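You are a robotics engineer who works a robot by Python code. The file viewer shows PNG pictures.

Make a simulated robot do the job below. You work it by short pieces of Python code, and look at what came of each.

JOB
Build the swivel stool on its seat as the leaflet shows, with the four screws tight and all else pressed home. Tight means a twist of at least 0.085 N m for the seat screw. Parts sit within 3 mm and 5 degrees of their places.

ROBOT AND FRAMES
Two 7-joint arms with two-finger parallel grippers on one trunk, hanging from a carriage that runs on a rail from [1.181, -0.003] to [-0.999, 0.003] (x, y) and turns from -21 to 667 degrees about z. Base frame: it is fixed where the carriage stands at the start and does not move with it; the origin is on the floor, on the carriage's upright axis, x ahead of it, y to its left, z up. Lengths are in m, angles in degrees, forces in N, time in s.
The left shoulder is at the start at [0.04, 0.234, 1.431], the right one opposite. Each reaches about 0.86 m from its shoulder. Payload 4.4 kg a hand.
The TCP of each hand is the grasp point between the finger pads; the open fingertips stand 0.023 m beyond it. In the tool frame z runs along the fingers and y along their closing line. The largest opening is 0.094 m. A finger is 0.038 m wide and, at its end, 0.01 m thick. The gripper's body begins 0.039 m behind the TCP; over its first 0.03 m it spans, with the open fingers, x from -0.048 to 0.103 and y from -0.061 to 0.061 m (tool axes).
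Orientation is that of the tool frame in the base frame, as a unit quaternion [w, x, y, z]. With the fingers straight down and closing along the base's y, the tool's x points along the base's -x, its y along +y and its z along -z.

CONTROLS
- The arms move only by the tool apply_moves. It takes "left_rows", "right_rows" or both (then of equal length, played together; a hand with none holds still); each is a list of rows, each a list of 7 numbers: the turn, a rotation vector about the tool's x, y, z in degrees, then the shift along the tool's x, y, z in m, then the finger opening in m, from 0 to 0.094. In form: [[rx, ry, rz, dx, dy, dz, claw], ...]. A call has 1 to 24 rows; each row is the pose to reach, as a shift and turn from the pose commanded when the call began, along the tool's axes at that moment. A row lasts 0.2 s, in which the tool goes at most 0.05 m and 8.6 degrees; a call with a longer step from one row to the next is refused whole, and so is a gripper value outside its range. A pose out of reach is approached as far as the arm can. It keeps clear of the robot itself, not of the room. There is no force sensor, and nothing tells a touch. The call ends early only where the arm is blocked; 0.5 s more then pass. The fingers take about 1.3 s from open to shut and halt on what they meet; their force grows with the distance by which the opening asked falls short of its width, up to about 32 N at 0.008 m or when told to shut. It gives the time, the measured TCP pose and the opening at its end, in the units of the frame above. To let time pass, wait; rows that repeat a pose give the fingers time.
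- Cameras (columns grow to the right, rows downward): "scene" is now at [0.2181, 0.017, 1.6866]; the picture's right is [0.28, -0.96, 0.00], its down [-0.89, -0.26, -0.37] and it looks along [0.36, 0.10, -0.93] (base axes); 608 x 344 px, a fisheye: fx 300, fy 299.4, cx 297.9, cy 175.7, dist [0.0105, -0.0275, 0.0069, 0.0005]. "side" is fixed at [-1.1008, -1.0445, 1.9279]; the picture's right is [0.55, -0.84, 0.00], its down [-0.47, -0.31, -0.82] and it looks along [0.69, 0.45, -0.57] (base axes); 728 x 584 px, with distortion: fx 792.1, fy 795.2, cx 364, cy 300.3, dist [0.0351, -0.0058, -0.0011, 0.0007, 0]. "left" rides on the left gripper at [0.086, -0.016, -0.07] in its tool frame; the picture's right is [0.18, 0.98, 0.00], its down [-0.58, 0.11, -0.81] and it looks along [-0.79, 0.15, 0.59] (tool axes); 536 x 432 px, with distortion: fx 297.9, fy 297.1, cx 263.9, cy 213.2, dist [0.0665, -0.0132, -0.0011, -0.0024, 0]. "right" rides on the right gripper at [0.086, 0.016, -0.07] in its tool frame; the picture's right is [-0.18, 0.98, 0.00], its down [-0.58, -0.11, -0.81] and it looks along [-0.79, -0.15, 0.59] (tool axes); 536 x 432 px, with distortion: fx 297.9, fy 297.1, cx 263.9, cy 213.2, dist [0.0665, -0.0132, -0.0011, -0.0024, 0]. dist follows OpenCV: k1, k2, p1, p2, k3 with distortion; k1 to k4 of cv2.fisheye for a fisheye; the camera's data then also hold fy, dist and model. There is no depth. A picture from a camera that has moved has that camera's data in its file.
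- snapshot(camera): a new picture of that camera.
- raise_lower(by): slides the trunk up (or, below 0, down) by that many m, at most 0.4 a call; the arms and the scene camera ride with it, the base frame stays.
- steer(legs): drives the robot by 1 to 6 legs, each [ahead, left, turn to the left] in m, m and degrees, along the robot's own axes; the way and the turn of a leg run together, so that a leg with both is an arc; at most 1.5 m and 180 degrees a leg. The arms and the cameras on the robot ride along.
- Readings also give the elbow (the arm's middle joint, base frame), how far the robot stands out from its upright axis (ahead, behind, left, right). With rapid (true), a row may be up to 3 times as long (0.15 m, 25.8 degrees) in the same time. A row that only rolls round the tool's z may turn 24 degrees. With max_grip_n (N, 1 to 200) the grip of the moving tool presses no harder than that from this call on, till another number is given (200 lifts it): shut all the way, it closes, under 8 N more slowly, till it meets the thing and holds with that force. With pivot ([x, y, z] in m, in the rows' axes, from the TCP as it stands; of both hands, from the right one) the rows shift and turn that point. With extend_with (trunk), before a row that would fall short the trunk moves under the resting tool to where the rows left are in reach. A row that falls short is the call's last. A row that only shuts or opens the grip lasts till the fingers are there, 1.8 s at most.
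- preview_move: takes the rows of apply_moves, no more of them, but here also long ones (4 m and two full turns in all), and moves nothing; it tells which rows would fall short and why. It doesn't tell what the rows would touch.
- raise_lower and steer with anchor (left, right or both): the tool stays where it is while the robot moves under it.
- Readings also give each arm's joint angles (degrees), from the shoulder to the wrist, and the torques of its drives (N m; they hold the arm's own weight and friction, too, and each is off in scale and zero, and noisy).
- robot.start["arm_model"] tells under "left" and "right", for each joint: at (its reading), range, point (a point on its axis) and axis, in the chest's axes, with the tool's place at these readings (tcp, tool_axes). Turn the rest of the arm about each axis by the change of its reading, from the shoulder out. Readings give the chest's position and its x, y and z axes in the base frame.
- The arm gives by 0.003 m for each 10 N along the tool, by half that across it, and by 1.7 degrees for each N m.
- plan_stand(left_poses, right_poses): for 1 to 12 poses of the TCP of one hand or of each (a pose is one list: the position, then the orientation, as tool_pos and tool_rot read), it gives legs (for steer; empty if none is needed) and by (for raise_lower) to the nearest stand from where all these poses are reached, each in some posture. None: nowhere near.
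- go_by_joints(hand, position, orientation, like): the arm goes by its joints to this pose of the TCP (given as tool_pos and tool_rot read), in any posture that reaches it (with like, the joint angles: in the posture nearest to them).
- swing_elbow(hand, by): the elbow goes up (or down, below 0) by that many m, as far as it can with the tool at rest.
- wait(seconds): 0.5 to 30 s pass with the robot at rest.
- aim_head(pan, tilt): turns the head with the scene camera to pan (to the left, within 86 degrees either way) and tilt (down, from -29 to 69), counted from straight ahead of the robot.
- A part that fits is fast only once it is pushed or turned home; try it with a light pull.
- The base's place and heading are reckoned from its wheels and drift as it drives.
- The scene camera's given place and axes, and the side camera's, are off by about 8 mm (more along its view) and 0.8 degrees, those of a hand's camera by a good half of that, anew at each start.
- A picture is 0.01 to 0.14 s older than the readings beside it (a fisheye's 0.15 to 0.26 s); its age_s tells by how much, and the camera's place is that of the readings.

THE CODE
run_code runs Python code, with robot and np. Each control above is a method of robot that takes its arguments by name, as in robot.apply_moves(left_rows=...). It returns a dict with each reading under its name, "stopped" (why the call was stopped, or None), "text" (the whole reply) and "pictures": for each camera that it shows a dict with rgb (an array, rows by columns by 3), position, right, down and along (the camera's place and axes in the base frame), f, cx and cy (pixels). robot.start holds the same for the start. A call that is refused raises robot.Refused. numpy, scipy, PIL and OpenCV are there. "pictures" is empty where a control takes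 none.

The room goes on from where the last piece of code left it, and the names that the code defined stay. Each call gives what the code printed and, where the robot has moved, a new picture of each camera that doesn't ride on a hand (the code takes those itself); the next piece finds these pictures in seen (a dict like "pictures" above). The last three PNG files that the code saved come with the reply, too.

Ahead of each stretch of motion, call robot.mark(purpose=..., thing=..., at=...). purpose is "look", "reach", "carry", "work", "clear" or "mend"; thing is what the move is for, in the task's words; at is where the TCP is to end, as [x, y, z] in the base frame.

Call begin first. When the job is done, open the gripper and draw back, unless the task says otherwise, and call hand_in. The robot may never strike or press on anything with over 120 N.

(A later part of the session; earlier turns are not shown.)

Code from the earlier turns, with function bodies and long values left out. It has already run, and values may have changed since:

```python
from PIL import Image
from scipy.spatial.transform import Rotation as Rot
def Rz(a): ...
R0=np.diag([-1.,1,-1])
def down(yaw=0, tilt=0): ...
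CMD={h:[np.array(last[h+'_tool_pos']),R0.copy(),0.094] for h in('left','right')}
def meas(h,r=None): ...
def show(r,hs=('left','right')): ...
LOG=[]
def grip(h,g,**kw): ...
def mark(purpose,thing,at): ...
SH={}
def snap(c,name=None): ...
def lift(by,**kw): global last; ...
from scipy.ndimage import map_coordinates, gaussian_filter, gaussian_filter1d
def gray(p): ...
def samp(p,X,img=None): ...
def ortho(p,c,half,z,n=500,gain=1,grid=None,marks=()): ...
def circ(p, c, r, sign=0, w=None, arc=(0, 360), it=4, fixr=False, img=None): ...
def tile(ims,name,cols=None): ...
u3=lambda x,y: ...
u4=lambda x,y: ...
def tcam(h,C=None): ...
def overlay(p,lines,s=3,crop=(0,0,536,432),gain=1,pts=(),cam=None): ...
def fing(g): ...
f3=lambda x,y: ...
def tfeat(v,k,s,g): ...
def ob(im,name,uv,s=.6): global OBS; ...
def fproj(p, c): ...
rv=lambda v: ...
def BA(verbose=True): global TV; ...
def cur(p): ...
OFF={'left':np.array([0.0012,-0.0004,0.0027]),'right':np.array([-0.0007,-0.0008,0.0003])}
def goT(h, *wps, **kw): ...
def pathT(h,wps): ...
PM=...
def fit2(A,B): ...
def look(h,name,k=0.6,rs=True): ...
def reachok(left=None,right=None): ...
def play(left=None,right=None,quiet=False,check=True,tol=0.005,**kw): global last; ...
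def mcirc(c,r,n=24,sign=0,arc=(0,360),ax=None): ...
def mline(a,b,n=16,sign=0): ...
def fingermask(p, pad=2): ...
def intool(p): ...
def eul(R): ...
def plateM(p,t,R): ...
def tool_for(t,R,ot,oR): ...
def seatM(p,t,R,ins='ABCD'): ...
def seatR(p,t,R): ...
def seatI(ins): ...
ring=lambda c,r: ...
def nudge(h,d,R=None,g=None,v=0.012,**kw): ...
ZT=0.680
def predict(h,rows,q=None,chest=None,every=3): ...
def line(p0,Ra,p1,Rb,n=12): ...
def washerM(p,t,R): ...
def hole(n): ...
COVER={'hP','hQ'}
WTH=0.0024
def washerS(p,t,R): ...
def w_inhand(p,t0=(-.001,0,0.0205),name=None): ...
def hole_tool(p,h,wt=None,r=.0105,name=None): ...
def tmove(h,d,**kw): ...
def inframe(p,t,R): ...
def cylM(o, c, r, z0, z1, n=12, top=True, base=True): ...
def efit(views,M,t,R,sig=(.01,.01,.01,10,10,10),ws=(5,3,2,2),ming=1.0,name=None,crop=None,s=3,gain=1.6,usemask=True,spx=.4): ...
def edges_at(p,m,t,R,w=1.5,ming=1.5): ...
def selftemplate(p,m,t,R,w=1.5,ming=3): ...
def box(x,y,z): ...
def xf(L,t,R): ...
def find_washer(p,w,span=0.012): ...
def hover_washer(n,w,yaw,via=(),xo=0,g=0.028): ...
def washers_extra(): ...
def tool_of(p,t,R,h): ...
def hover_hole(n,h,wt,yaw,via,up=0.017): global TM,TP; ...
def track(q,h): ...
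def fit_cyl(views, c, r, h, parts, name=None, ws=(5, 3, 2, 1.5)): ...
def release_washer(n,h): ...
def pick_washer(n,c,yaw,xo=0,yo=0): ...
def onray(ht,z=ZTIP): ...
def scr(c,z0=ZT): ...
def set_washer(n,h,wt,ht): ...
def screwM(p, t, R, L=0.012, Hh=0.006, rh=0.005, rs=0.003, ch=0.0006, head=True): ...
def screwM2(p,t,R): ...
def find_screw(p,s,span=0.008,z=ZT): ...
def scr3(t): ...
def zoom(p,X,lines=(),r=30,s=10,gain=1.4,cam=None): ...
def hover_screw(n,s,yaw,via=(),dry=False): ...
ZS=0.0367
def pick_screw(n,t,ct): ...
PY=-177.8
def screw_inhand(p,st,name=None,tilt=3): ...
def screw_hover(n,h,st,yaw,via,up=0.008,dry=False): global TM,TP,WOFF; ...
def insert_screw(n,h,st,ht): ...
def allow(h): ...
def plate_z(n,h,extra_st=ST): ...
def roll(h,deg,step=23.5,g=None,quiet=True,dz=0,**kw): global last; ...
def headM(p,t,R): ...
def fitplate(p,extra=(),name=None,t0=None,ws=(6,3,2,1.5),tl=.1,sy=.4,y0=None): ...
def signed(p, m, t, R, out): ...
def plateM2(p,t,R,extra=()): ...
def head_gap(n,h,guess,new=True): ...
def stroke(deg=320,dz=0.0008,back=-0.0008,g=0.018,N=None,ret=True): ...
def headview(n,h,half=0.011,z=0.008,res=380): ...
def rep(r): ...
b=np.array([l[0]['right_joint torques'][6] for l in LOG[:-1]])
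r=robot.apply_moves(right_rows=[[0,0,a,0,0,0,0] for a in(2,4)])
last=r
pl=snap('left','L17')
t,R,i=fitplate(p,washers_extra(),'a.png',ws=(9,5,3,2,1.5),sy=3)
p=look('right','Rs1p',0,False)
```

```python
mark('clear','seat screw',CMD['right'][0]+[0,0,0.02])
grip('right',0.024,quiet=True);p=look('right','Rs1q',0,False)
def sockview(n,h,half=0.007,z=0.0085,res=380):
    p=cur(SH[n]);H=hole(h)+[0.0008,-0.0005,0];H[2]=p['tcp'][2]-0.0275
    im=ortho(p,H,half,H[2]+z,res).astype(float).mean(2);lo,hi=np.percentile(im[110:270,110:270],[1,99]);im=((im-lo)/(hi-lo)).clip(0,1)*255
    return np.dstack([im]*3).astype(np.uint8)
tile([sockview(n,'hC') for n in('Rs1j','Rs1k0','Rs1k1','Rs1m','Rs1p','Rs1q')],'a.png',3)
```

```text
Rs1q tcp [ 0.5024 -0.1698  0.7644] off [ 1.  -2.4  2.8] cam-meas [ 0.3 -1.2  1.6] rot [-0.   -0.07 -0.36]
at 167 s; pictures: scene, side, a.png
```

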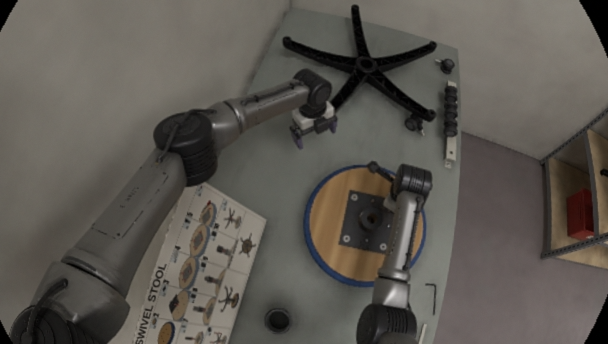

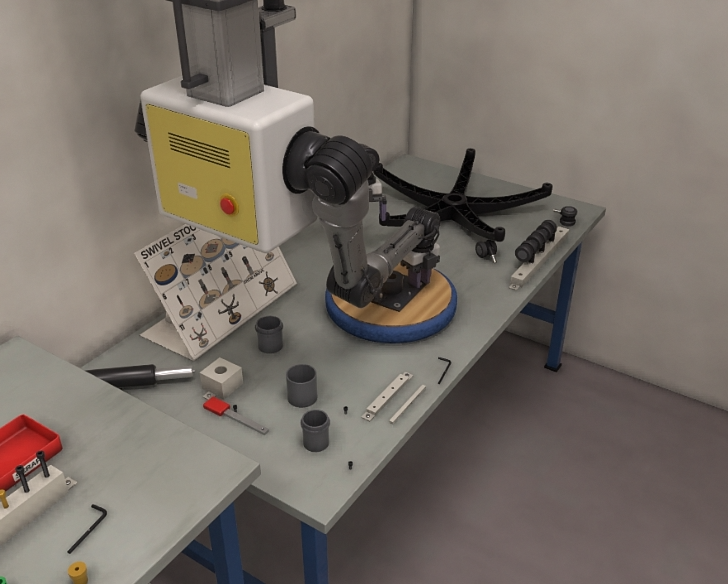

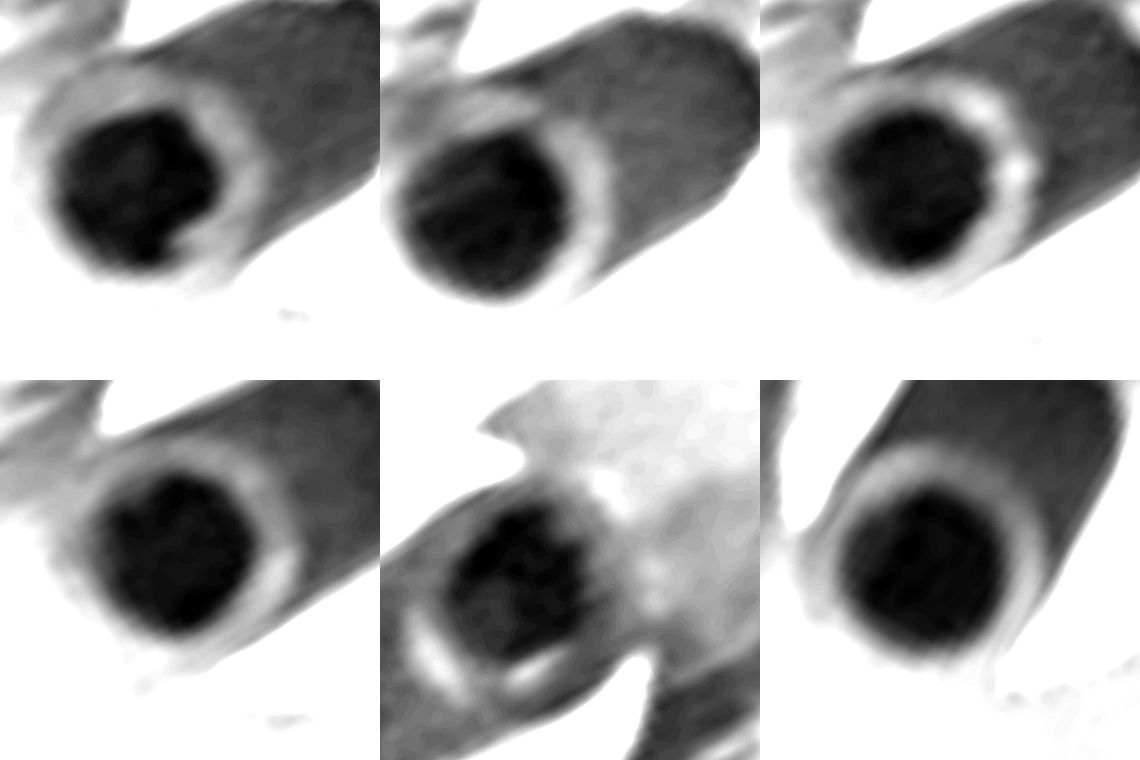

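```python
def hexang(p,H,z,span=.003):
    p=cur(p);g=np.arange(-span,span+1e-9,.0002);C=np.stack(np.meshgrid(g,g),-1).reshape(-1,2);C=np.c_[C+H[:2],np.full(len(C),z)]
    th=np.linspace(0,2*np.pi,72,endpoint=False);u=np.c_[np.cos(th),np.sin(th),0*th];img=gaussian_filter(gray(p),.3).astype(np.float32)
    sc=np.minimum(samp(p,C[:,None,:]+.0036*u[None],img),np.percentile(img,30)+0).mean(1)-samp(p,C[:,None,:]+.002*u[None],img).mean(1)
    sc=(samp(p,C[:,None,:]+.0035*u[None],img)-samp(p,C[:,None,:]+.0021*u[None],img)).clip(-10,14).mean(1)
    c=C[sc.argmax()];I=np.array([samp(p,c+r*u) for r in np.arange(.0012,.0042,.0001)])
    lo=I[:8].mean();hi=np.minimum(I[-7:-1].mean(0),np.median(I[-7:-1])*1.5);rad=((hi-I)/(hi-lo)).clip(0,1).sum(0)*.1+1.2
    a=(rad*np.exp(-6j*th)).mean()*2;return np.round((c-H)[:2]*1e3,1),round(float(-np.degrees(np.angle(a))/6%60),0),round(float(abs(a)),2)
for n in('Rs1i','Rs1j','Rs1k0','Rs1k1','Rs1m','Rs1p','Rs1q'):
    p=SH[n];H=hole('hC')+[0.0008,-0.0005,0];print(n,hexang(p,H,p['tcp'][2]-0.0275+0.0085,.005))
```

```text
Rs1i (array([-2. , -1.2]), 38.0, 0.05)
Rs1j (array([-2.,  0.]), 60.0, 0.06)
Rs1k0 (array([-2.8, -0.6]), 21.0, 0.03)
Rs1k1 (array([-1.6, -0.2]), 25.0, 0.02)
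Rs1m (array([-0.6,  0.4]), 26.0, 0.04)
Rs1p (array([-2. , -0.6]), 29.0, 0.06)
Rs1q (array([-1.2, -0.2]), 21.0, 0.02)
at 167 s; pictures: none, as the robot has not moved
```

```python
def yaw_of(R): v=-R[:,0];return float(np.degrees(np.arctan2(v[1],v[0])))
print(yaw_of(CMD['right'][1]))
OFF['right']=np.array([0.0008,-0.0018,0.0030])
SCREWED={'hC'}
def washers_extra(): return [(hole(k)+[0,0,.003],.0115) for k in COVER if k not in('hP','hQ')]
s=np.array([0.015,-0.2608,ZT]);a=CMD['right'][0]+OFF['right'];y0=yaw_of(CMD['right'][1])
via=[(a+[0,0,0.03],down(y0+15),None,0.02),((0.46,-0.205,0.82),down(y0+45),None),((0.25,-0.25,0.81),down(-10),None),((0.04,-0.26,0.785),down(45),None)]
hover_screw('Rs2',s,60,via,dry=True)
```

```text
-108.99999999999999
3 [  15.   -3.   -5.   88.   -2. -103.   89.] elb [ 0.16 -0.21  0.92] short 0.0
7 [   5.    7.  -10.  104.    9. -108.   66.] elb [ 0.11 -0.28  0.9 ] short 0.0
11 [ -11.   21.  -15.  122.   17. -104.   47.] elb [ 0.   -0.36  0.92] short 0.0
15 [-29.  36. -21. 133.  18. -91.  30.] elb [-0.08 -0.44  0.98] short 0.0
19 [-43.  48. -32. 135.   6. -75.  15.] elb [-0.12 -0.5   1.06] short 0.0
23 [-42.  50. -42. 126.  -2. -64.   2.] elb [-0.12 -0.51  1.06] short 0.0
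24 [-42.  49. -42. 125.  -2. -64.   2.] elb [-0.12 -0.5   1.06] short 0.0
(True, 'every row is in reach')
at 167 s; pictures: scene, side
```

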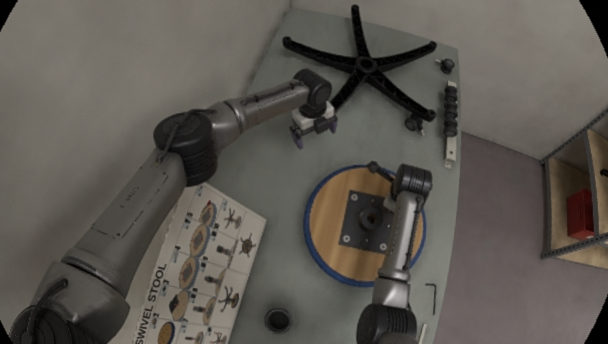

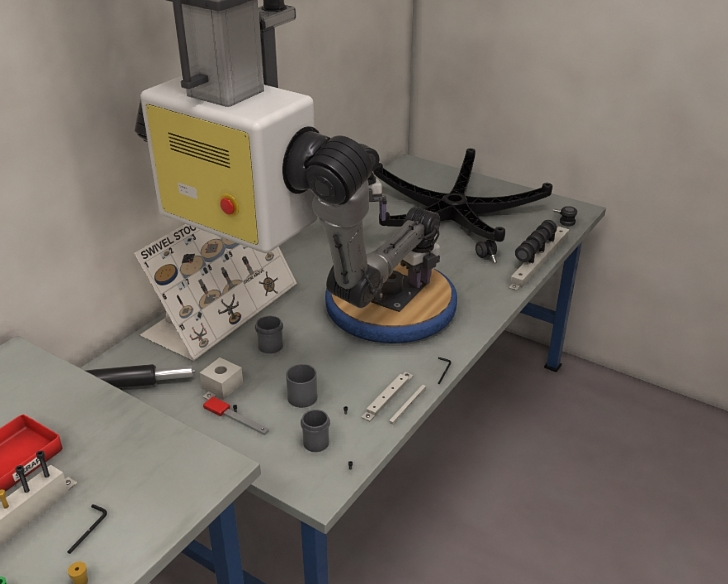

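```python
t,ct,sc=hover_screw('Rs2',s,60,via)
if sc>15 and np.linalg.norm(ct[:2])<0.006: ST=pick_screw('Rs2',t,ct)
```

```text
right pos [ 0.0132 -0.2599  0.7298] err [-1.  -0.9  2.4] rot [ 0.3 -0.1 -0.3] grip 0.0235 q [-42.7, 49.2, -41.1, 125.0, -1.7, -63.4, 1.4] elb [-0.1207, -0.5052, 1.065] tq [-4.67, 6.55, 0.32, 5.56, 0.0, 0.13, -0.03]
t 172.5 chest [-0.0003, 0.0006, 1.2719] stopped None
Rs2a tcp [ 0.0132 -0.2599  0.7305] off [-1.  -0.9  3.1] cam-meas [0.  0.1 1.4] rot [ 0.17 -0.03 -0.11]
screw [ 0.0155 -0.261   0.6799] {'n': 52, 'med': 0.13, 'sd': array([0.19, 0.21, 0.32, 0.01, 0.01, 0.01])} 30.8 in tool [-0.  -2.6 50.6]
Rs2b tcp [ 0.018  -0.2622  0.7159] off [ 1.5 -2.   2.4] cam-meas [ 1.  -1.2  1.6] rot [ 0.23 -0.02 -0.09]
screw [ 0.0156 -0.2614  0.6802] {'n': 44, 'med': 0.18, 'sd': array([0.2 , 0.24, 0.31, 0.01, 0.01, 0.01])} 22.0 in tool [ 0.8  2.4 35.7]
Rs2b tcp [ 0.014  -0.2618  0.7165] off [-0.  -2.1  2. ] cam-meas [0.5 0.5 1.8] rot [ 0.1  -0.04 -0.08]
screw [ 0.0151 -0.2611  0.6801] {'n': 45, 'med': 0.12, 'sd': array([0.21, 0.23, 0.3 , 0.01, 0.01, 0.01])} 23.5 in tool [-1.  -0.6 36.4]
right pos [ 0.0139 -0.262   0.7155] err [-0.1 -2.3  1. ] rot [ 0.1 -0.1 -0.1] grip 0.0088 q [-41.7, 48.3, -41.4, 122.2, -1.3, -61.7, 0.9] elb [-0.1208, -0.498, 1.0614] tq [-5.12, 6.63, 0.28, 5.58, -0.1, 0.1, -0.06]
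t 175.4 chest [-0.0002, 0.0006, 1.2719] stopped None
Rs2c tcp [ 0.0141 -0.2617  0.7164] off [ 0.1 -2.   1.9] cam-meas [0.5 0.6 1.8] rot [ 0.11 -0.05 -0.08]
at 175 s; pictures: scene, side, a.png
```

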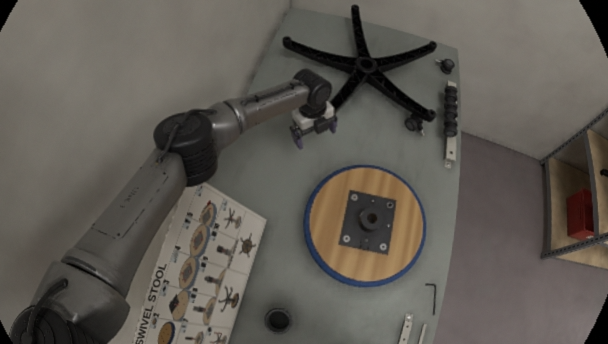

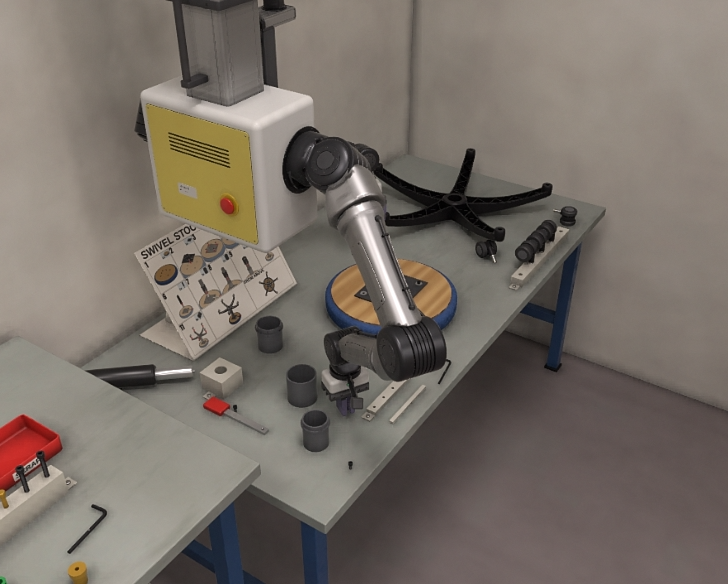

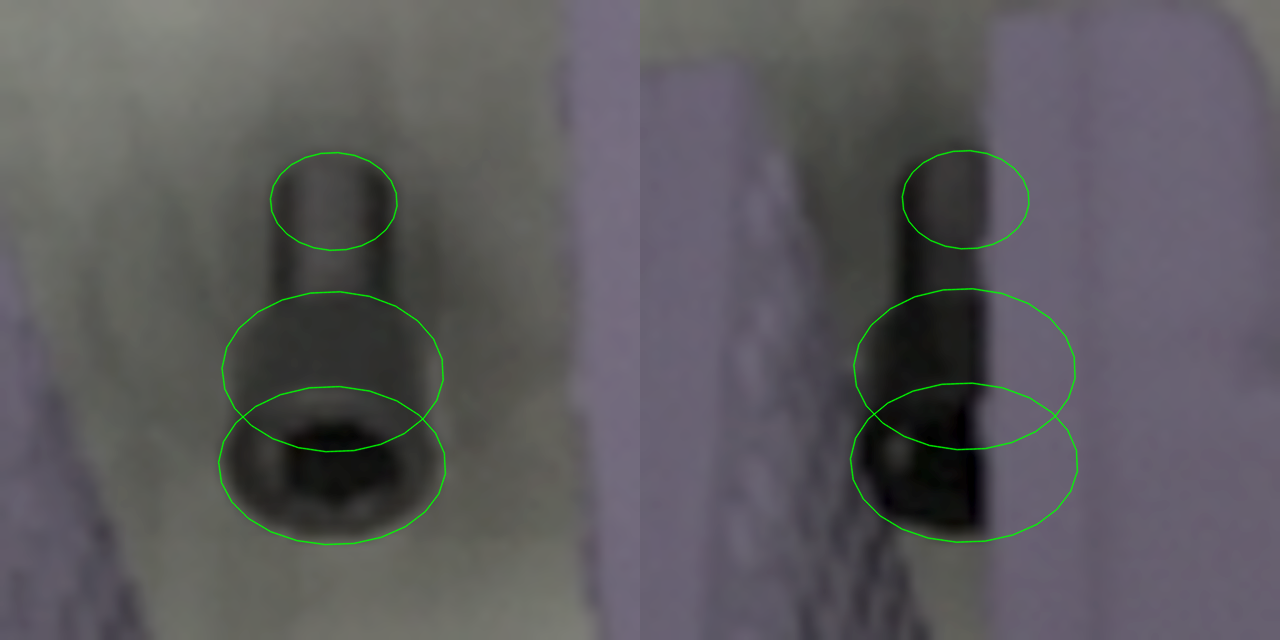

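```python
PL=np.array([0.4405,-0.1192,0.7379])
a=CMD['right'][0]+OFF['right']
via=[(a+[0,0,0.03],down(66),None,0.02),((0.10,-0.23,0.81),down(100),None),((0.30,-0.11,0.825),down(175),None)]
rows=pathT('right',via+[(hole('hA')+[0,0,.07],down(212),None)]);o=predict('right',rows,every=0);print(np.round(o[-1][0]))
yaw=212+(o[-1][0][6]+162);print(yaw)
ht,s2=screw_hover('Rs2','hA',ST,yaw,via);print(allow('right'))
```

```text
[  36.   26.  -75.  103.   41.  -89. -141.]
233.13967115236787
right pos [ 0.3805 -0.0683  0.7847] err [ 1.6 -1.3  2.5] rot [-0.2  0.1  0.1] grip 0.0087 q [40.1, 25.8, -82.0, 100.0, 43.7, -83.5, -159.6] elb [0.2714, -0.3684, 1.007] tq [14.25, -0.02, 6.42, 4.61, -0.13, 0.16, -0.02]
t 181.8 chest [-0.0003, 0.0007, 1.2729] stopped None
Rs2e tcp [ 0.3801 -0.069   0.7854] off [ 1.2 -2.   3.3] cam-meas [-0.9 -1.4  1.5] rot [-0.32  0.22  0.29]
plate [ 0.441  -0.1192  0.7379] [-177.99   -0.1     0.01] 135 0.2 [0.03 0.07 0.06] hole [-0.49 -0.49 47.48] washer off [-0.09  0.2  -2.4 ] 30
screw [-0.74 -0.37 36.44] [0.   1.66 0.25] {'n': 16, 'med': 0.1, 'sd': array([0.2 , 0.1 , 0.1 , 0.73, 1.05, 0.01])}
[250.0, -40.0]
at 182 s; pictures: scene, side, a.png, b.png
```

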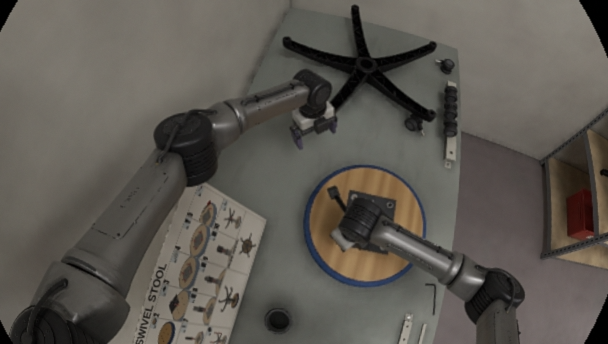

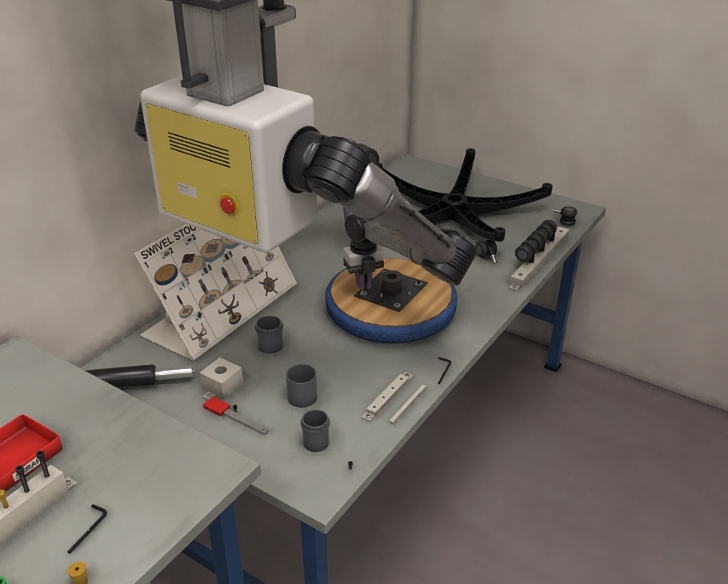

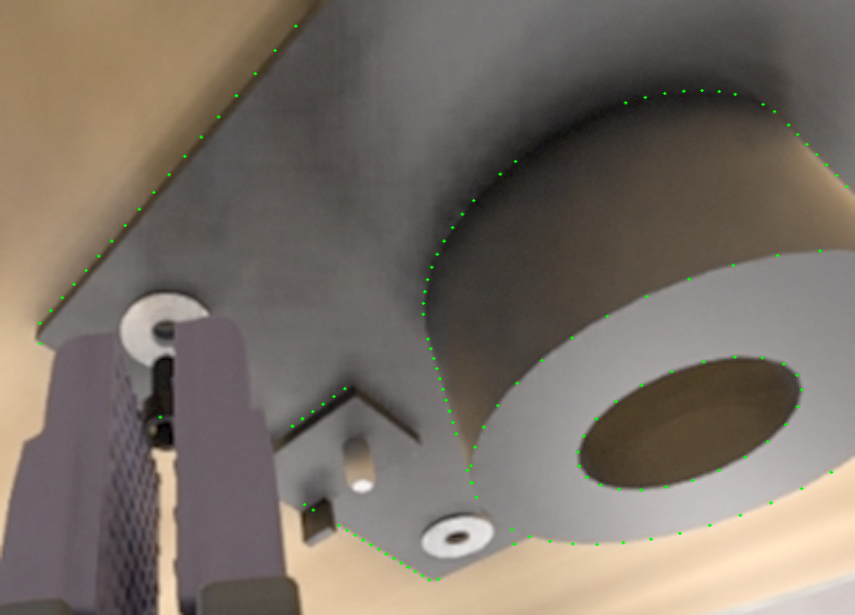

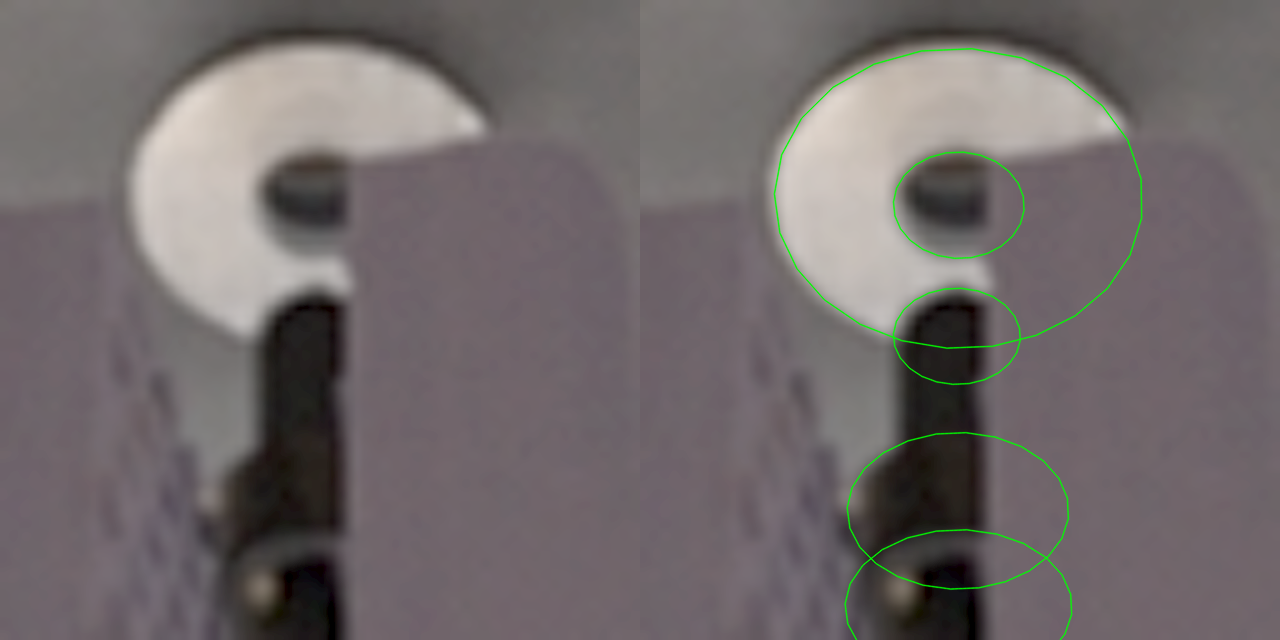

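```python
def insert_screw(n,h,st,ht):
    aim=ht+WOFF*0.6;e=(aim-st)*0.7;tmove('right',(e[0],e[1],ht[2]-WTH-st[2]-0.0015),v=0.004,quiet=True)
    for k in range(3):
        p=look('right',n+'f',0.3,False);ht=track(p,h);aim=ht+WOFF*0.6;e=aim[:2]-st[:2];print('tip error',np.round(e*1e3,2),'gap',round((ht[2]-WTH-st[2])*1e3,2))
        if np.linalg.norm(e)<0.0006: break
        if k==2: print('CHECK');return
        tmove('right',(.55*e[0],.55*e[1],max(ht[2]-WTH-st[2]-.001,0)*.5),v=0.003,quiet=True)
    tmove('right',(0,0,ht[2]+0.00587-st[2]+0.0016),v=0.003)
    q=look('right',n+'g',0,False);ht=track(q,h);print('tip below plate top',round((st[2]-ht[2])*1e3,2))
    tile([zoom(p,st,[],32,8,1.7,intool(p)),zoom(q,st-[0,0,.006],[],32,8,1.7,intool(q))],'a.png');return ht
ST=np.array([-0.0008,-0.0002,0.0364])
ht=insert_screw('Rs2','hA',ST,ht);print(allow('right'))
```

```text
Rs2f tcp [ 0.3808 -0.0684  0.7776] off [ 2.  -1.5  2.6] cam-meas [1.  0.5 0.4] rot [ 0.04 -0.09 -0.05]
  track [ 0.4412 -0.1197  0.7378] [-177.99   -0.02   -0.02] 120 0.1 [0.03 0.06 0.05] hole [-1.79 -0.33 39.81]
tip error [-1.05 -0.01] gap 1.01
Rs2f tcp [ 0.3808 -0.0682  0.7775] off [ 2.3 -0.9  2.5] cam-meas [1.  0.4 0.4] rot [ 0.04 -0.09 -0.05]
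  track [ 0.4411 -0.1197  0.7379] [-177.99   -0.02   -0.03] 121 0.1 [0.03 0.07 0.05] hole [-2.   -0.24 39.55]
tip error [-1.25  0.09] gap 0.75
Rs2f tcp [ 0.3794 -0.0676  0.7775] off [1.3 0.3 2.6] cam-meas [-0.4 -1.8 -0.1] rot [ 0.06 -0.02 -0.09]
  track [ 0.4405 -0.1191  0.7378] [-178.04   -0.06   -0.  ] 119 0.1 [0.03 0.06 0.05] hole [-1.39  0.44 39.67]
tip error [-0.65  0.76] gap 0.87
CHECK
[250.0, -40.0]
at 183 s; pictures: scene, side
```

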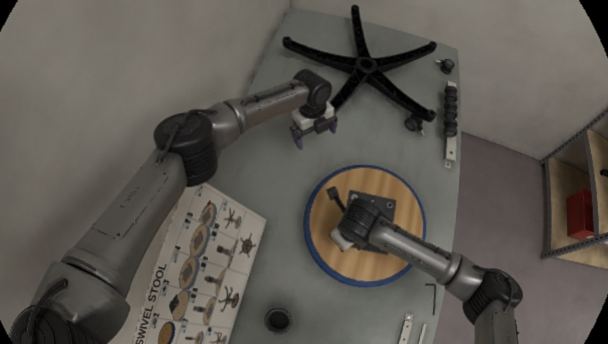

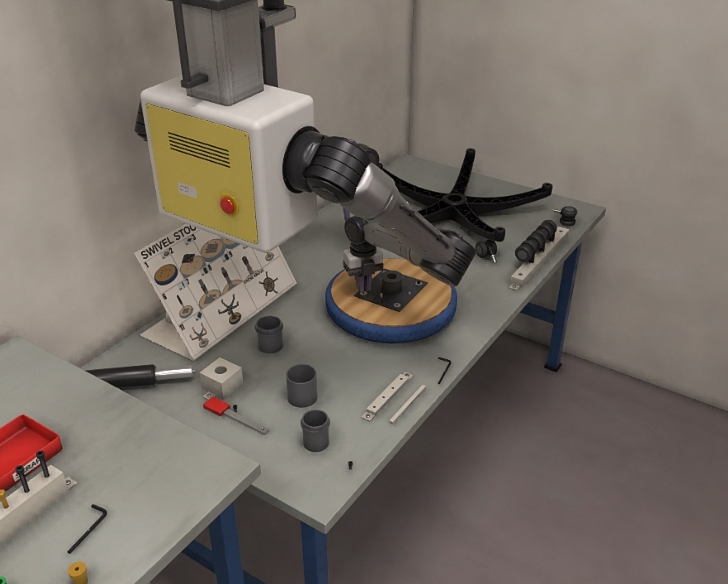

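```python
tmove('right',(-0.0005,0.0006,0.0003),v=0.003,quiet=True)
p=look('right','Rs2f',0.3,False);ht=track(p,'hA');e=(ht+WOFF*.6-ST)[:2];print(e*1e3)
def feed(n,h,st,ht,e=(0,0)):
    tmove('right',(e[0],e[1],ht[2]+0.00587-st[2]+0.0016),v=0.003)
    q=look('right',n+'g',0,False);ht=track(q,h);print('tip below plate top',round((st[2]-ht[2])*1e3,2));p=SH[n+'f']
    tile([zoom(p,st,[],32,8,1.7,intool(p)),zoom(q,st-[0,0,.006],[],32,8,1.7,intool(q))],'a.png');return ht
if np.linalg.norm(e)<0.0008: ht=feed('Rs2','hA',ST,ht)
```

```text
Rs2f tcp [ 0.3787 -0.0694  0.7769] off [ 0.4 -0.8  2.2] cam-meas [-0.7 -1.1  0.5] rot [ 0.08 -0.11 -0.  ]
  track [ 0.4409 -0.1192  0.7374] [-177.94    0.02   -0.04] 117 0.1 [0.03 0.06 0.05] hole [ 0.29  0.24 39.49]
[1.035  0.5596]
at 184 s; pictures: scene, side
```

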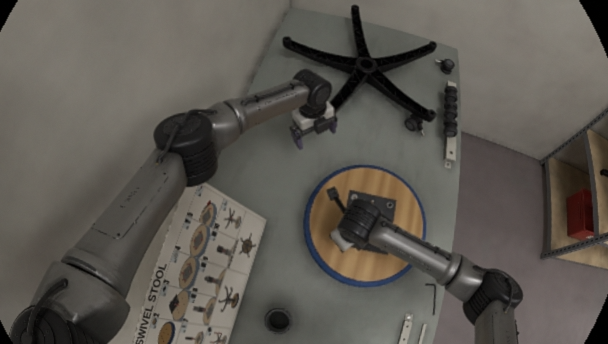

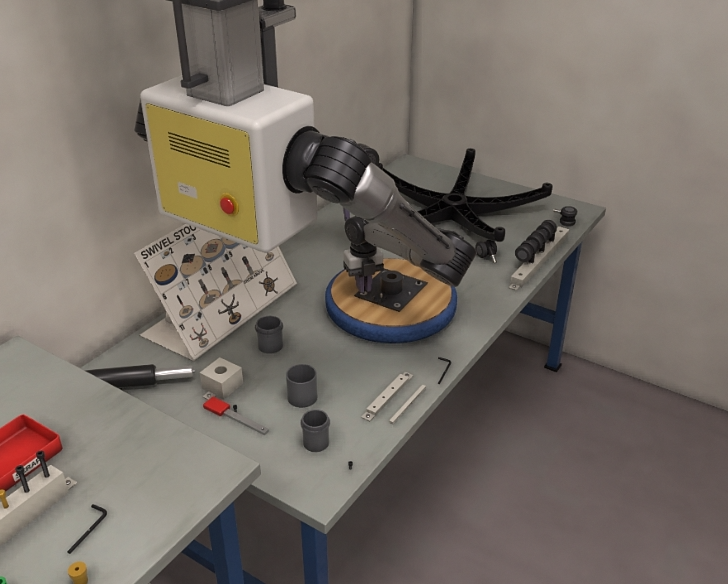

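```python
tmove('right',(0.0006,0.0002,0.0003),v=0.003,quiet=True)
p=look('right','Rs2f',0.3,False);ht=track(p,'hA');e=(ht+WOFF*.6-ST)[:2];print(e*1e3)
tmove('right',(0,0,0.0025),v=0.002)
p=look('right','Rs2f2',0,False);ht=track(p,'hA');e=(ht+WOFF*.6-ST)[:2];print(e*1e3,'tip below washer top',(ST[2]-ht[2]+WTH)*1e3)
Image.fromarray(zoom(p,ST,[ring(ht+WOFF,.009)],32,8,1.7,intool(p))).save('b.png')
if ST[2]-ht[2]+WTH>0.0013: ht=feed('Rs2','hA',ST,ht,e*.5)
```

```text
Rs2f tcp [ 0.3791 -0.0697  0.7764] off [ 0.3 -1.5  2. ] cam-meas [-1.2 -0.1  1.6] rot [ 0.02  0.03 -0.14]
  track [ 0.44  -0.12   0.737] [-178.06   -0.08    0.03] 122 0.1 [0.03 0.06 0.05] hole [-0.44 -0.44 39.34]
[ 0.3103 -0.1156]
right pos [ 0.3801 -0.0704  0.7734] err [ 1.3 -2.1  1.5] rot [ 0.2 -0.2 -0.2] grip 0.0087 q [39.6, 25.5, -82.4, 98.2, 43.2, -82.0, -160.3] elb [0.2654, -0.3676, 1.0016] tq [14.24, 0.76, 6.24, 4.8, -0.23, 0.17, -0.03]
t 185.0 chest [-0.0003, 0.0007, 1.2729] stopped None
Rs2f2 tcp [ 0.3803 -0.0703  0.774 ] off [ 1.5 -2.   2.1] cam-meas [0.5 0.2 1.3] rot [ 0.12  0.03 -0.11]
  track [ 0.4407 -0.1196  0.7377] [-178.06   -0.07   -0.06] 116 0.1 [0.03 0.06 0.05] hole [-0.13 -1.36 36.2 ]
[ 0.6158 -1.0421] tip below washer top 2.6045756579865316
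right pos [ 0.3803 -0.069   0.768 ] err [ 1.7 -1.2  3.4] rot [ 0.  -0.1 -0.2] grip 0.0087 q [39.3, 25.3, -82.6, 97.4, 42.8, -81.4, -160.4] elb [0.2681, -0.368, 1.0036] tq [13.37, 0.82, 5.79, 3.27, -0.33, 0.32, -0.1]
t 185.9 chest [-0.0004, 0.0006, 1.273] stopped None
Rs2g tcp [ 0.3799 -0.0697  0.7686] off [ 1.3 -2.   3.9] cam-meas [-0.8 -1.5  1.1] rot [ 0.08 -0.   -0.16]
  track [ 0.4415 -0.12    0.7376] [-178.09   -0.05   -0.09] 97 0.1 [0.04 0.07 0.06] hole [-0.09  0.15 30.82]
tip below plate top 5.58
at 186 s; pictures: scene, side, b.png, a.png
```

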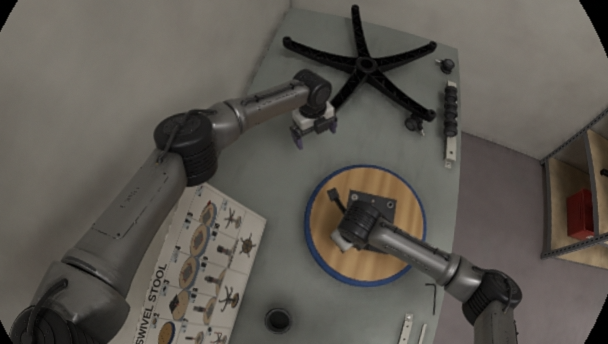

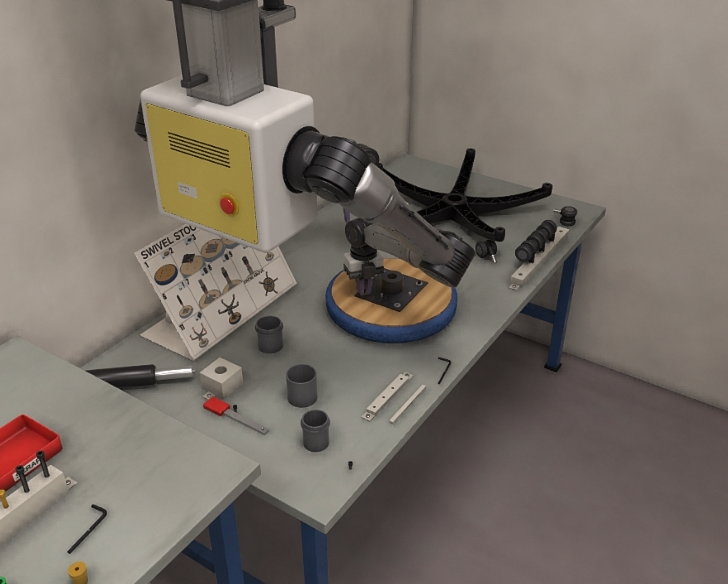

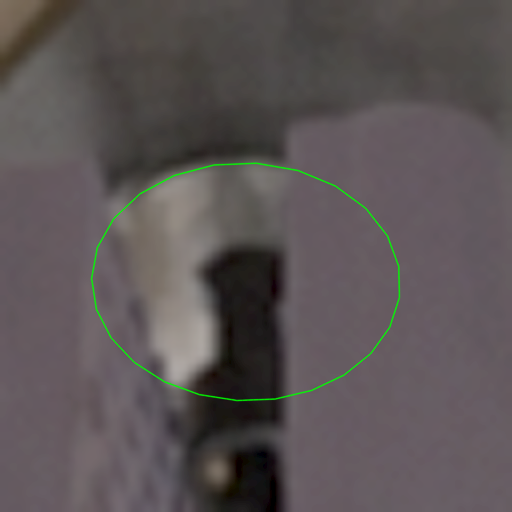

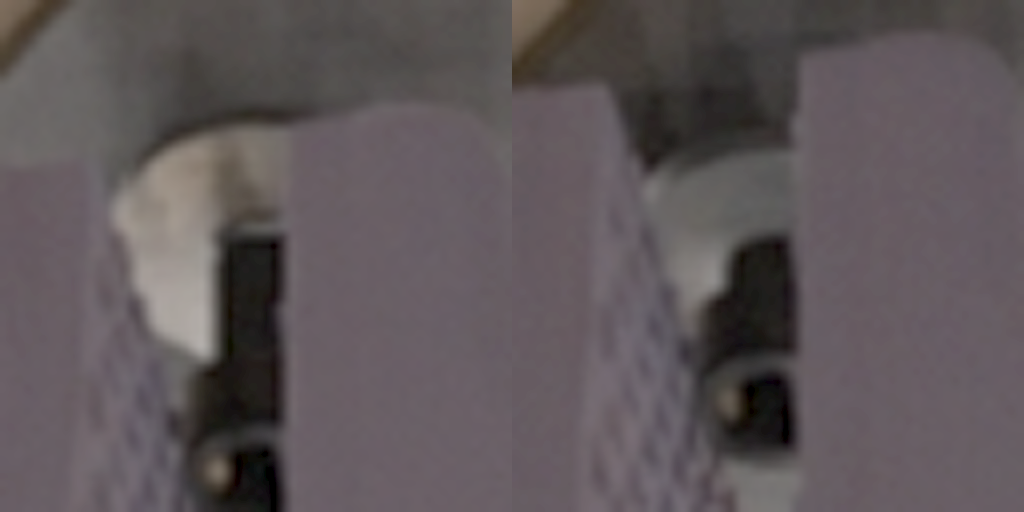

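```python
TQ0=-0.053
def tq(): return last['right_joint torques'][6]-TQ0
def socket_h(p,H):
    # height of the head's top above the washer, from where its dark socket appears along the axis
    th=np.linspace(0,2*np.pi,48,endpoint=False);u=np.c_[np.cos(th),np.sin(th),0*th];img=gaussian_filter(gray(p),.3).astype(np.float32)
    G=np.stack(np.meshgrid(np.arange(-.0008,.00081,.0002),np.arange(.004,.014,.0001)),-1).reshape(-1,2)
    C=H+G[:,:1]*p['Rt'][:,1]+(G[:,1:]+WTH)*np.array([0,0,1.])
    sc=(samp(p,C[:,None,:]+.0035*u[None],img)-samp(p,C[:,None,:]+.0021*u[None],img)).clip(-10,14).mean(1);return G[sc.argmax(),1]
def drive(n,h,done=0,total=1940,maxs=9,first=True):
    mark('work','seat screw',CMD['right'][0]+OFF['right']);ims=[]
    if first:
        d=allow('right')[0]-5;roll('right',d);done+=d;print('turned',done,'tq %.2f'%tq())
    dz=0.0018 if first else -0.0007
    for k in range(maxs):
        rng=allow('right');back=min(-rng[1]-8,330)
        if total-done<back-40: back=max(total-done+40,130)
        grip('right',0.018,quiet=True);roll('right',-back,dz=dz)
        p=cur(look('right',n+'k%d'%k,0,False));t,R,i=fitplate(p,washers_extra(),ws=(9,5,3,2,1.5));ht=tool_of(p,t,R,h);H=t+R@np.r_[PM[h],0]
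        print('  hole in tool',np.round(ht*1e3,1),i['med'],'head top %.1f'%(socket_h(p,H)*1e3));ims.append(zoom(p,H+[0,0,.005],[],26,6,1.8))
        if np.linalg.norm(ht[:2])>0.003 or not 0.0258<ht[2]<0.0305: tile(ims,'a.png',5);print('CHECK');return done
        lev=float(np.clip(ht[2]-0.0278,-.0008,.0008))
        grip('right',0.0,quiet=True);d=min(back+5,allow('right')[0]-8);roll('right',d,dz=0.0007);done+=d
        print('turned',done,'tq %.2f'%tq(),'z',last['right_tool_pos'][2],'grip',last['right_gripper_width']);dz=-0.0007+lev*.7
        if done>=total or (done>1500 and tq()>0.09): break
    tile(ims,'a.png',5);return done
def twist(deg=6):
    global last
    r=robot.apply_moves(right_rows=[[0,0,a,0,0,0,0] for a in np.linspace(0,deg,4)[1:]]);last=r;CMD['right'][1]=CMD['right'][1]@Rz(deg);print('slow twist tq %.3f'%tq(),allow('right'))
done=drive('Rs2','hA')
```

```text
turned 245.0 tq 0.06
Rs2k0 tcp [ 0.3789 -0.0681  0.7658] off [ 0.4 -0.3  3. ] cam-meas [ 0.8 -0.6 -0.5] rot [ 0.13 -0.21 -0.19]
  hole in tool [-0.9 -0.2 27.6] 0.21 head top 9.1
turned 532.0 tq 0.02 z 0.7645 grip 0.0086
Rs2k1 tcp [ 0.3793 -0.0695  0.7663] off [ 0.7 -1.7  3.4] cam-meas [-1.4 -1.9  1. ] rot [ 0.15 -0.37 -0.15]
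  hole in tool [ 0.2  0.6 27.5] 0.26 head top 8.4
turned 819.0 tq 0.03 z 0.7644 grip 0.0088
Rs2k2 tcp [ 0.3798 -0.0691  0.7648] off [ 1.3 -1.3  1.7] cam-meas [0.  0.6 1.6] rot [ 0.21 -0.42 -0.31]
  hole in tool [-0.5 -0.3 27.1] 0.17 head top 7.5
turned 1116.0 tq -0.02 z 0.7649 grip 0.0088
Rs2k3 tcp [ 0.3799 -0.0677  0.7669] off [1.3 0.1 3.2] cam-meas [-0.4 -0.1  1.2] rot [-0.06  0.02 -0.01]
  hole in tool [-0.7 -0.2 28. ] 0.21 head top 6.8
turned 1413.0 tq -0.06 z 0.7659 grip 0.0083
Rs2k4 tcp [ 0.3786 -0.0697  0.7663] off [ 0.  -1.9  2.8] cam-meas [ 0.3 -0.7  2.7] rot [ 0.12 -0.17 -0.23]
  hole in tool [ 0.1  0.3 27.7] 0.2 head top 6.1
turned 1720.0 tq 0.03 z 0.7651 grip 0.0078
Rs2k5 tcp [ 0.3803 -0.0696  0.767 ] off [ 1.8 -1.9  3.4] cam-meas [-0.6 -1.5 -0.3] rot [ 0.07 -0.27  0.03]
  hole in tool [ 4.  -1.7 26.6] 0.28 head top 8.2
CHECK
at 235 s; pictures: scene, side, a.png
```

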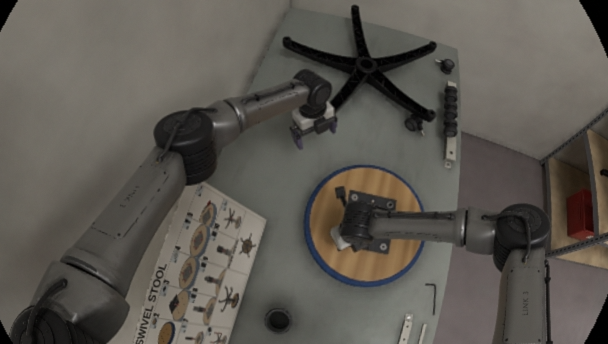

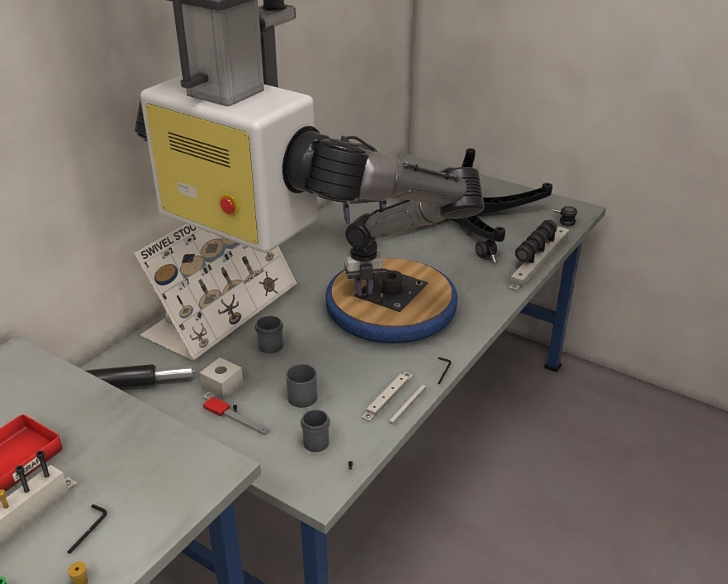

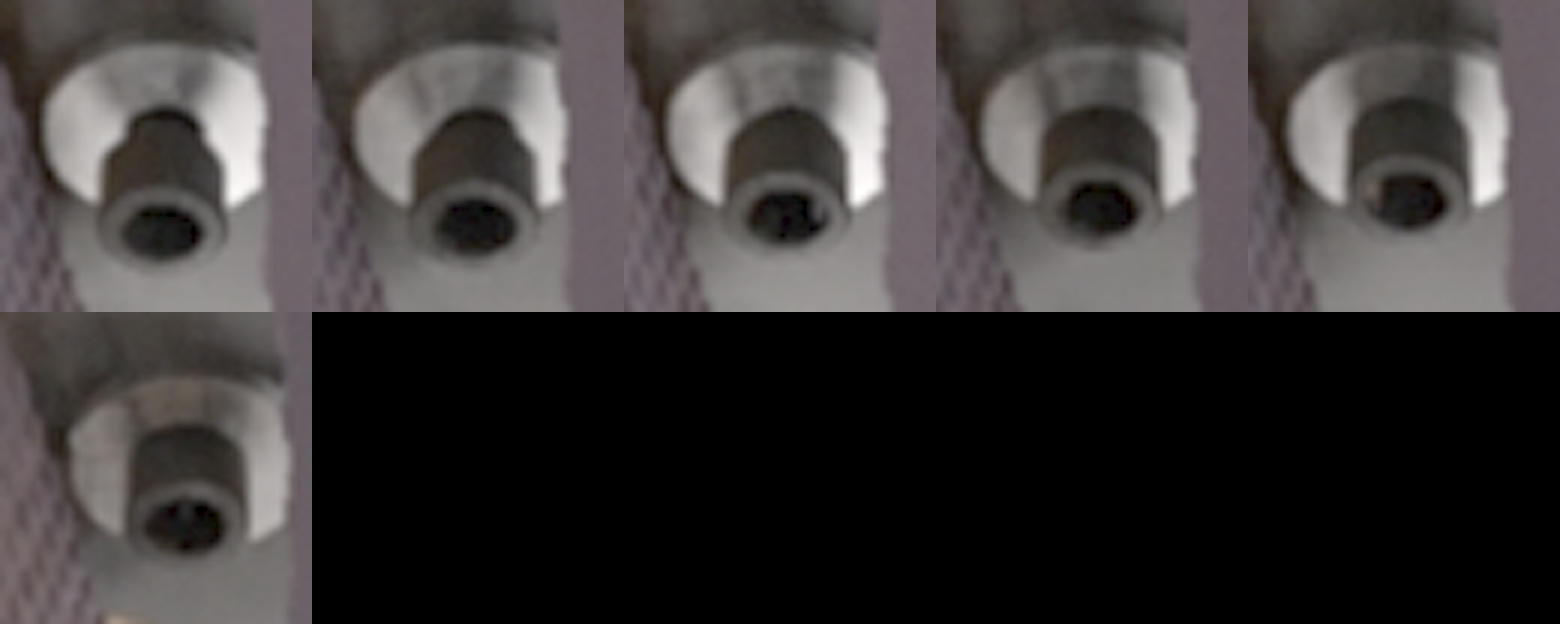

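```python
def fit_at(p,h,zt=0.0276):
    t0=p['tcp']+p['Rt']@[0,0,zt]-Rz(PY)@np.r_[PM[h],0]
    t,R,i=fitplate(p,washers_extra(),t0=t0,ws=(4,3,2,1.5));return t,R,i
p=cur(SH['Rs2k5']);t,R,i=fit_at(p,'hA');print(t,i,tool_of(p,t,R,'hA'),socket_h(p,t+R@np.r_[PM['hA'],0]))
show(last,('right',));print(allow('right'))
grip('right',0.0,quiet=True)
roll('right',190,dz=0.0003);print('tq %.2f'%tq());twist();twist()
```

```text
[ 0.4417 -0.1196  0.7381] {'n': 101, 'med': 0.21, 'sd': array([0.05, 0.07, 0.07, 0.05, 0.05, 0.08])} [-0.0004 -0.0003  0.0287] 0.005400000000000004
right pos [ 0.3806 -0.0689  0.7671] err [ 2.  -1.1  3.5] rot [ 0.2 -0.5 -0.1] grip 0.0177 q [66.8, 19.8, -120.7, 97.2, 58.4, -58.0, -130.4] elb [0.3687, -0.3339, 1.1137] tq [16.96, -0.03, 7.08, 2.35, -0.08, 0.03, 0.0]
t 235.1 chest [0.0008, -0.0006, 1.2721] stopped None
[360.0, -50.0]
tq 0.00
slow twist tq 0.183 [180.0, -250.0]
slow twist tq 0.183 [170.0, -260.0]
at 240 s; pictures: scene, side
```

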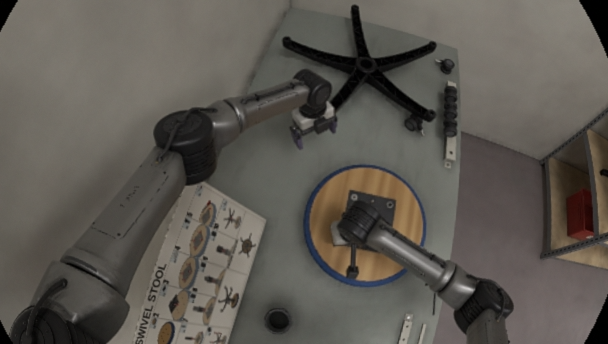

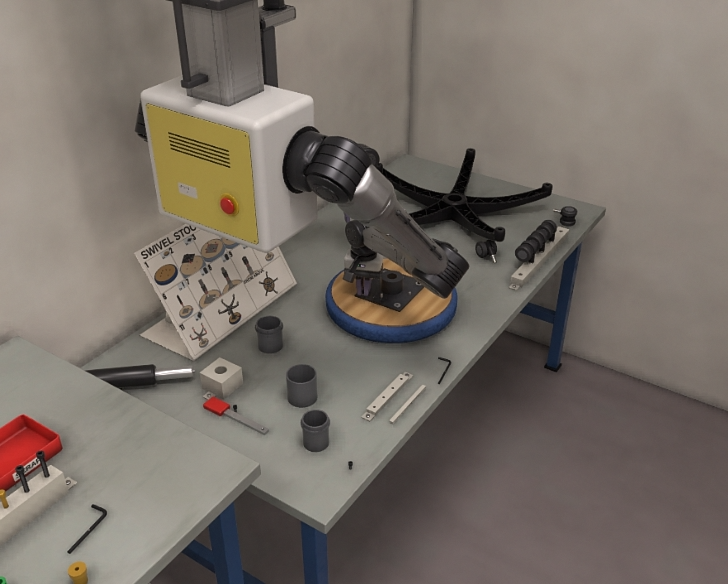

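```python
mark('clear','seat screw',CMD['right'][0]+[0,0,0.03]);grip('right',0.024,quiet=True);SCREWED.add('hA')
a=CMD['right'][0]+OFF['right'];y0=yaw_of(CMD['right'][1]);print(y0,last['right_joint angles'])
s=np.array([-0.1195,-0.3665,ZT])
via=[(a+[0,0,0.03],down(y0+3),None,0.02),((0.33,-0.11,0.815),down(y0+15),None),((0.10,-0.28,0.805),down(60),None),((-0.07,-0.36,0.785),down(85),None)]
hover_screw('Rs3',s,90,via,dry=True)
```

```text
21.426063129073047 [34.2, 24.1, -75.9, 96.9, 39.1, -84.6, 47.6]
3 [ 35.  34. -79. 114.  40. -88.  41.] elb [ 0.23 -0.42  1.01] short 0.0
7 [ 26.  54. -89. 133.  27. -80.  34.] elb [ 0.15 -0.52  1.05] short 0.0
11 [  13.   72. -102.  137.    2.  -65.   26.] elb [ 0.07 -0.58  1.13] short 0.0
15 [  -2.   73. -113.  124.  -29.  -55.   27.] elb [ 0.02 -0.59  1.14] short 0.0
18 [  -4.   68. -113.  114.  -32.  -54.   30.] elb [ 0.02 -0.57  1.1 ] short 0.0
(True, 'every row is in reach')
at 241 s; pictures: scene, side
```

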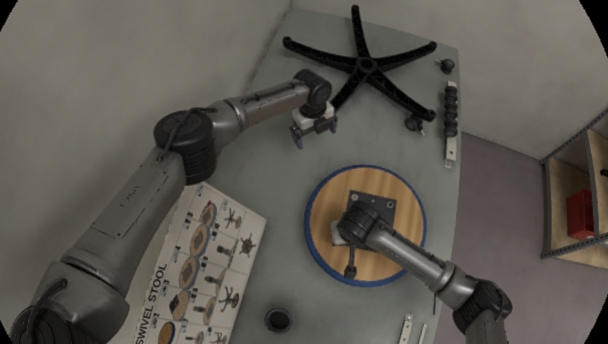

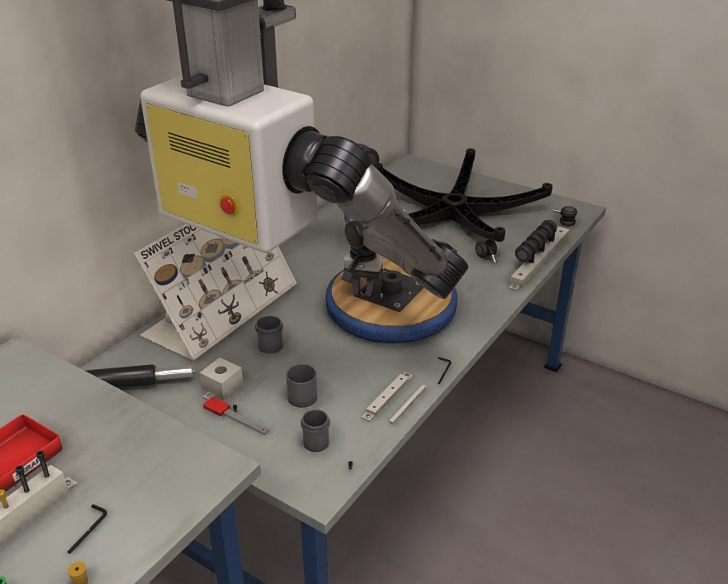

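```python
def pick_screw(n,t,ct):
    tmove('right',(.75*ct[0],.75*ct[1],ct[2]-ZS),v=0.005,quiet=True)
    for k in range(3):
        p=look('right',n+'b',.4,False);t,i,sc=find_screw(p,t,.005);ct=p['Rt'].T@(t-p['tcp']);print('screw',t,i['n'],i['med'],sc,'in tool',np.round(ct*1e3,1))
        if sc<15 or np.linalg.norm(ct[:2])>.004 or abs(ct[2]-ZS)>.003: Image.fromarray(zoom(p,t+[0,0,.009],scr3(t),50,7)).save('a.png');print('CHECK');return
        if k==2 or(abs(ct[1])<.0011 and abs(ct[0])<.0012 and abs(ct[2]-ZS)<.0012): break
        tmove('right',(.65*ct[0],.65*ct[1],.7*(ct[2]-ZS)),v=0.003,quiet=True)
    grip('right',0.0,max_grip_n=200);q=look('right',n+'c',0,False)
    st=np.array([ct[0],0,ct[2]]);L=[[R0@x+st for x in l] for l in scr3(np.zeros(3))]
    tile([zoom(p,t+[0,0,.009],scr3(t),32,7),zoom(q,st-[0,0,.009],L,32,7,cam=intool(q))],'a.png');return st
via[2]=((0.10,-0.28,0.805),down(70),None);via[3]=((-0.07,-0.36,0.785),down(98),None)
t,ct,sc=hover_screw('Rs3',s,105,via)
ST=None
if sc>15 and np.linalg.norm(ct[:2])<0.007: ST=pick_screw('Rs3',t,ct)
```

```text
right pos [-0.1207 -0.3654  0.7252] err [-0.3  0.  -2.8] rot [ 0.3 -0.  -0.3] grip 0.024 q [-1.4, 67.0, -116.3, 113.7, -32.4, -53.7, 16.7] elb [0.0218, -0.5682, 1.1035] tq [-3.93, 13.33, -3.01, 4.34, -0.01, 0.01, -0.09]
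t 244.7 chest [0.0007, -0.0005, 1.2725] stopped None
Traceback (most recent call last):
  File "code92", line 13, in <module>
    t,ct,sc=hover_screw('Rs3',s,105,via)
            ~~~~~~~~~~~^^^^^^^^^^^^^^^^^
  File "code63", line 17, in hover_screw
    mark('reach','seat screw',tp);play(None,rows)
                                  ~~~~^^^^^^^^^^^
  File "code24", line 34, in play
    show(r,tuple(tr)); raise RuntimeError('off pose '+h)
                       ^^^^^^^^^^^^^^^^^^^^^^^^^^^^^^^^^
RuntimeError: off pose right
at 245 s; pictures: scene, side
```

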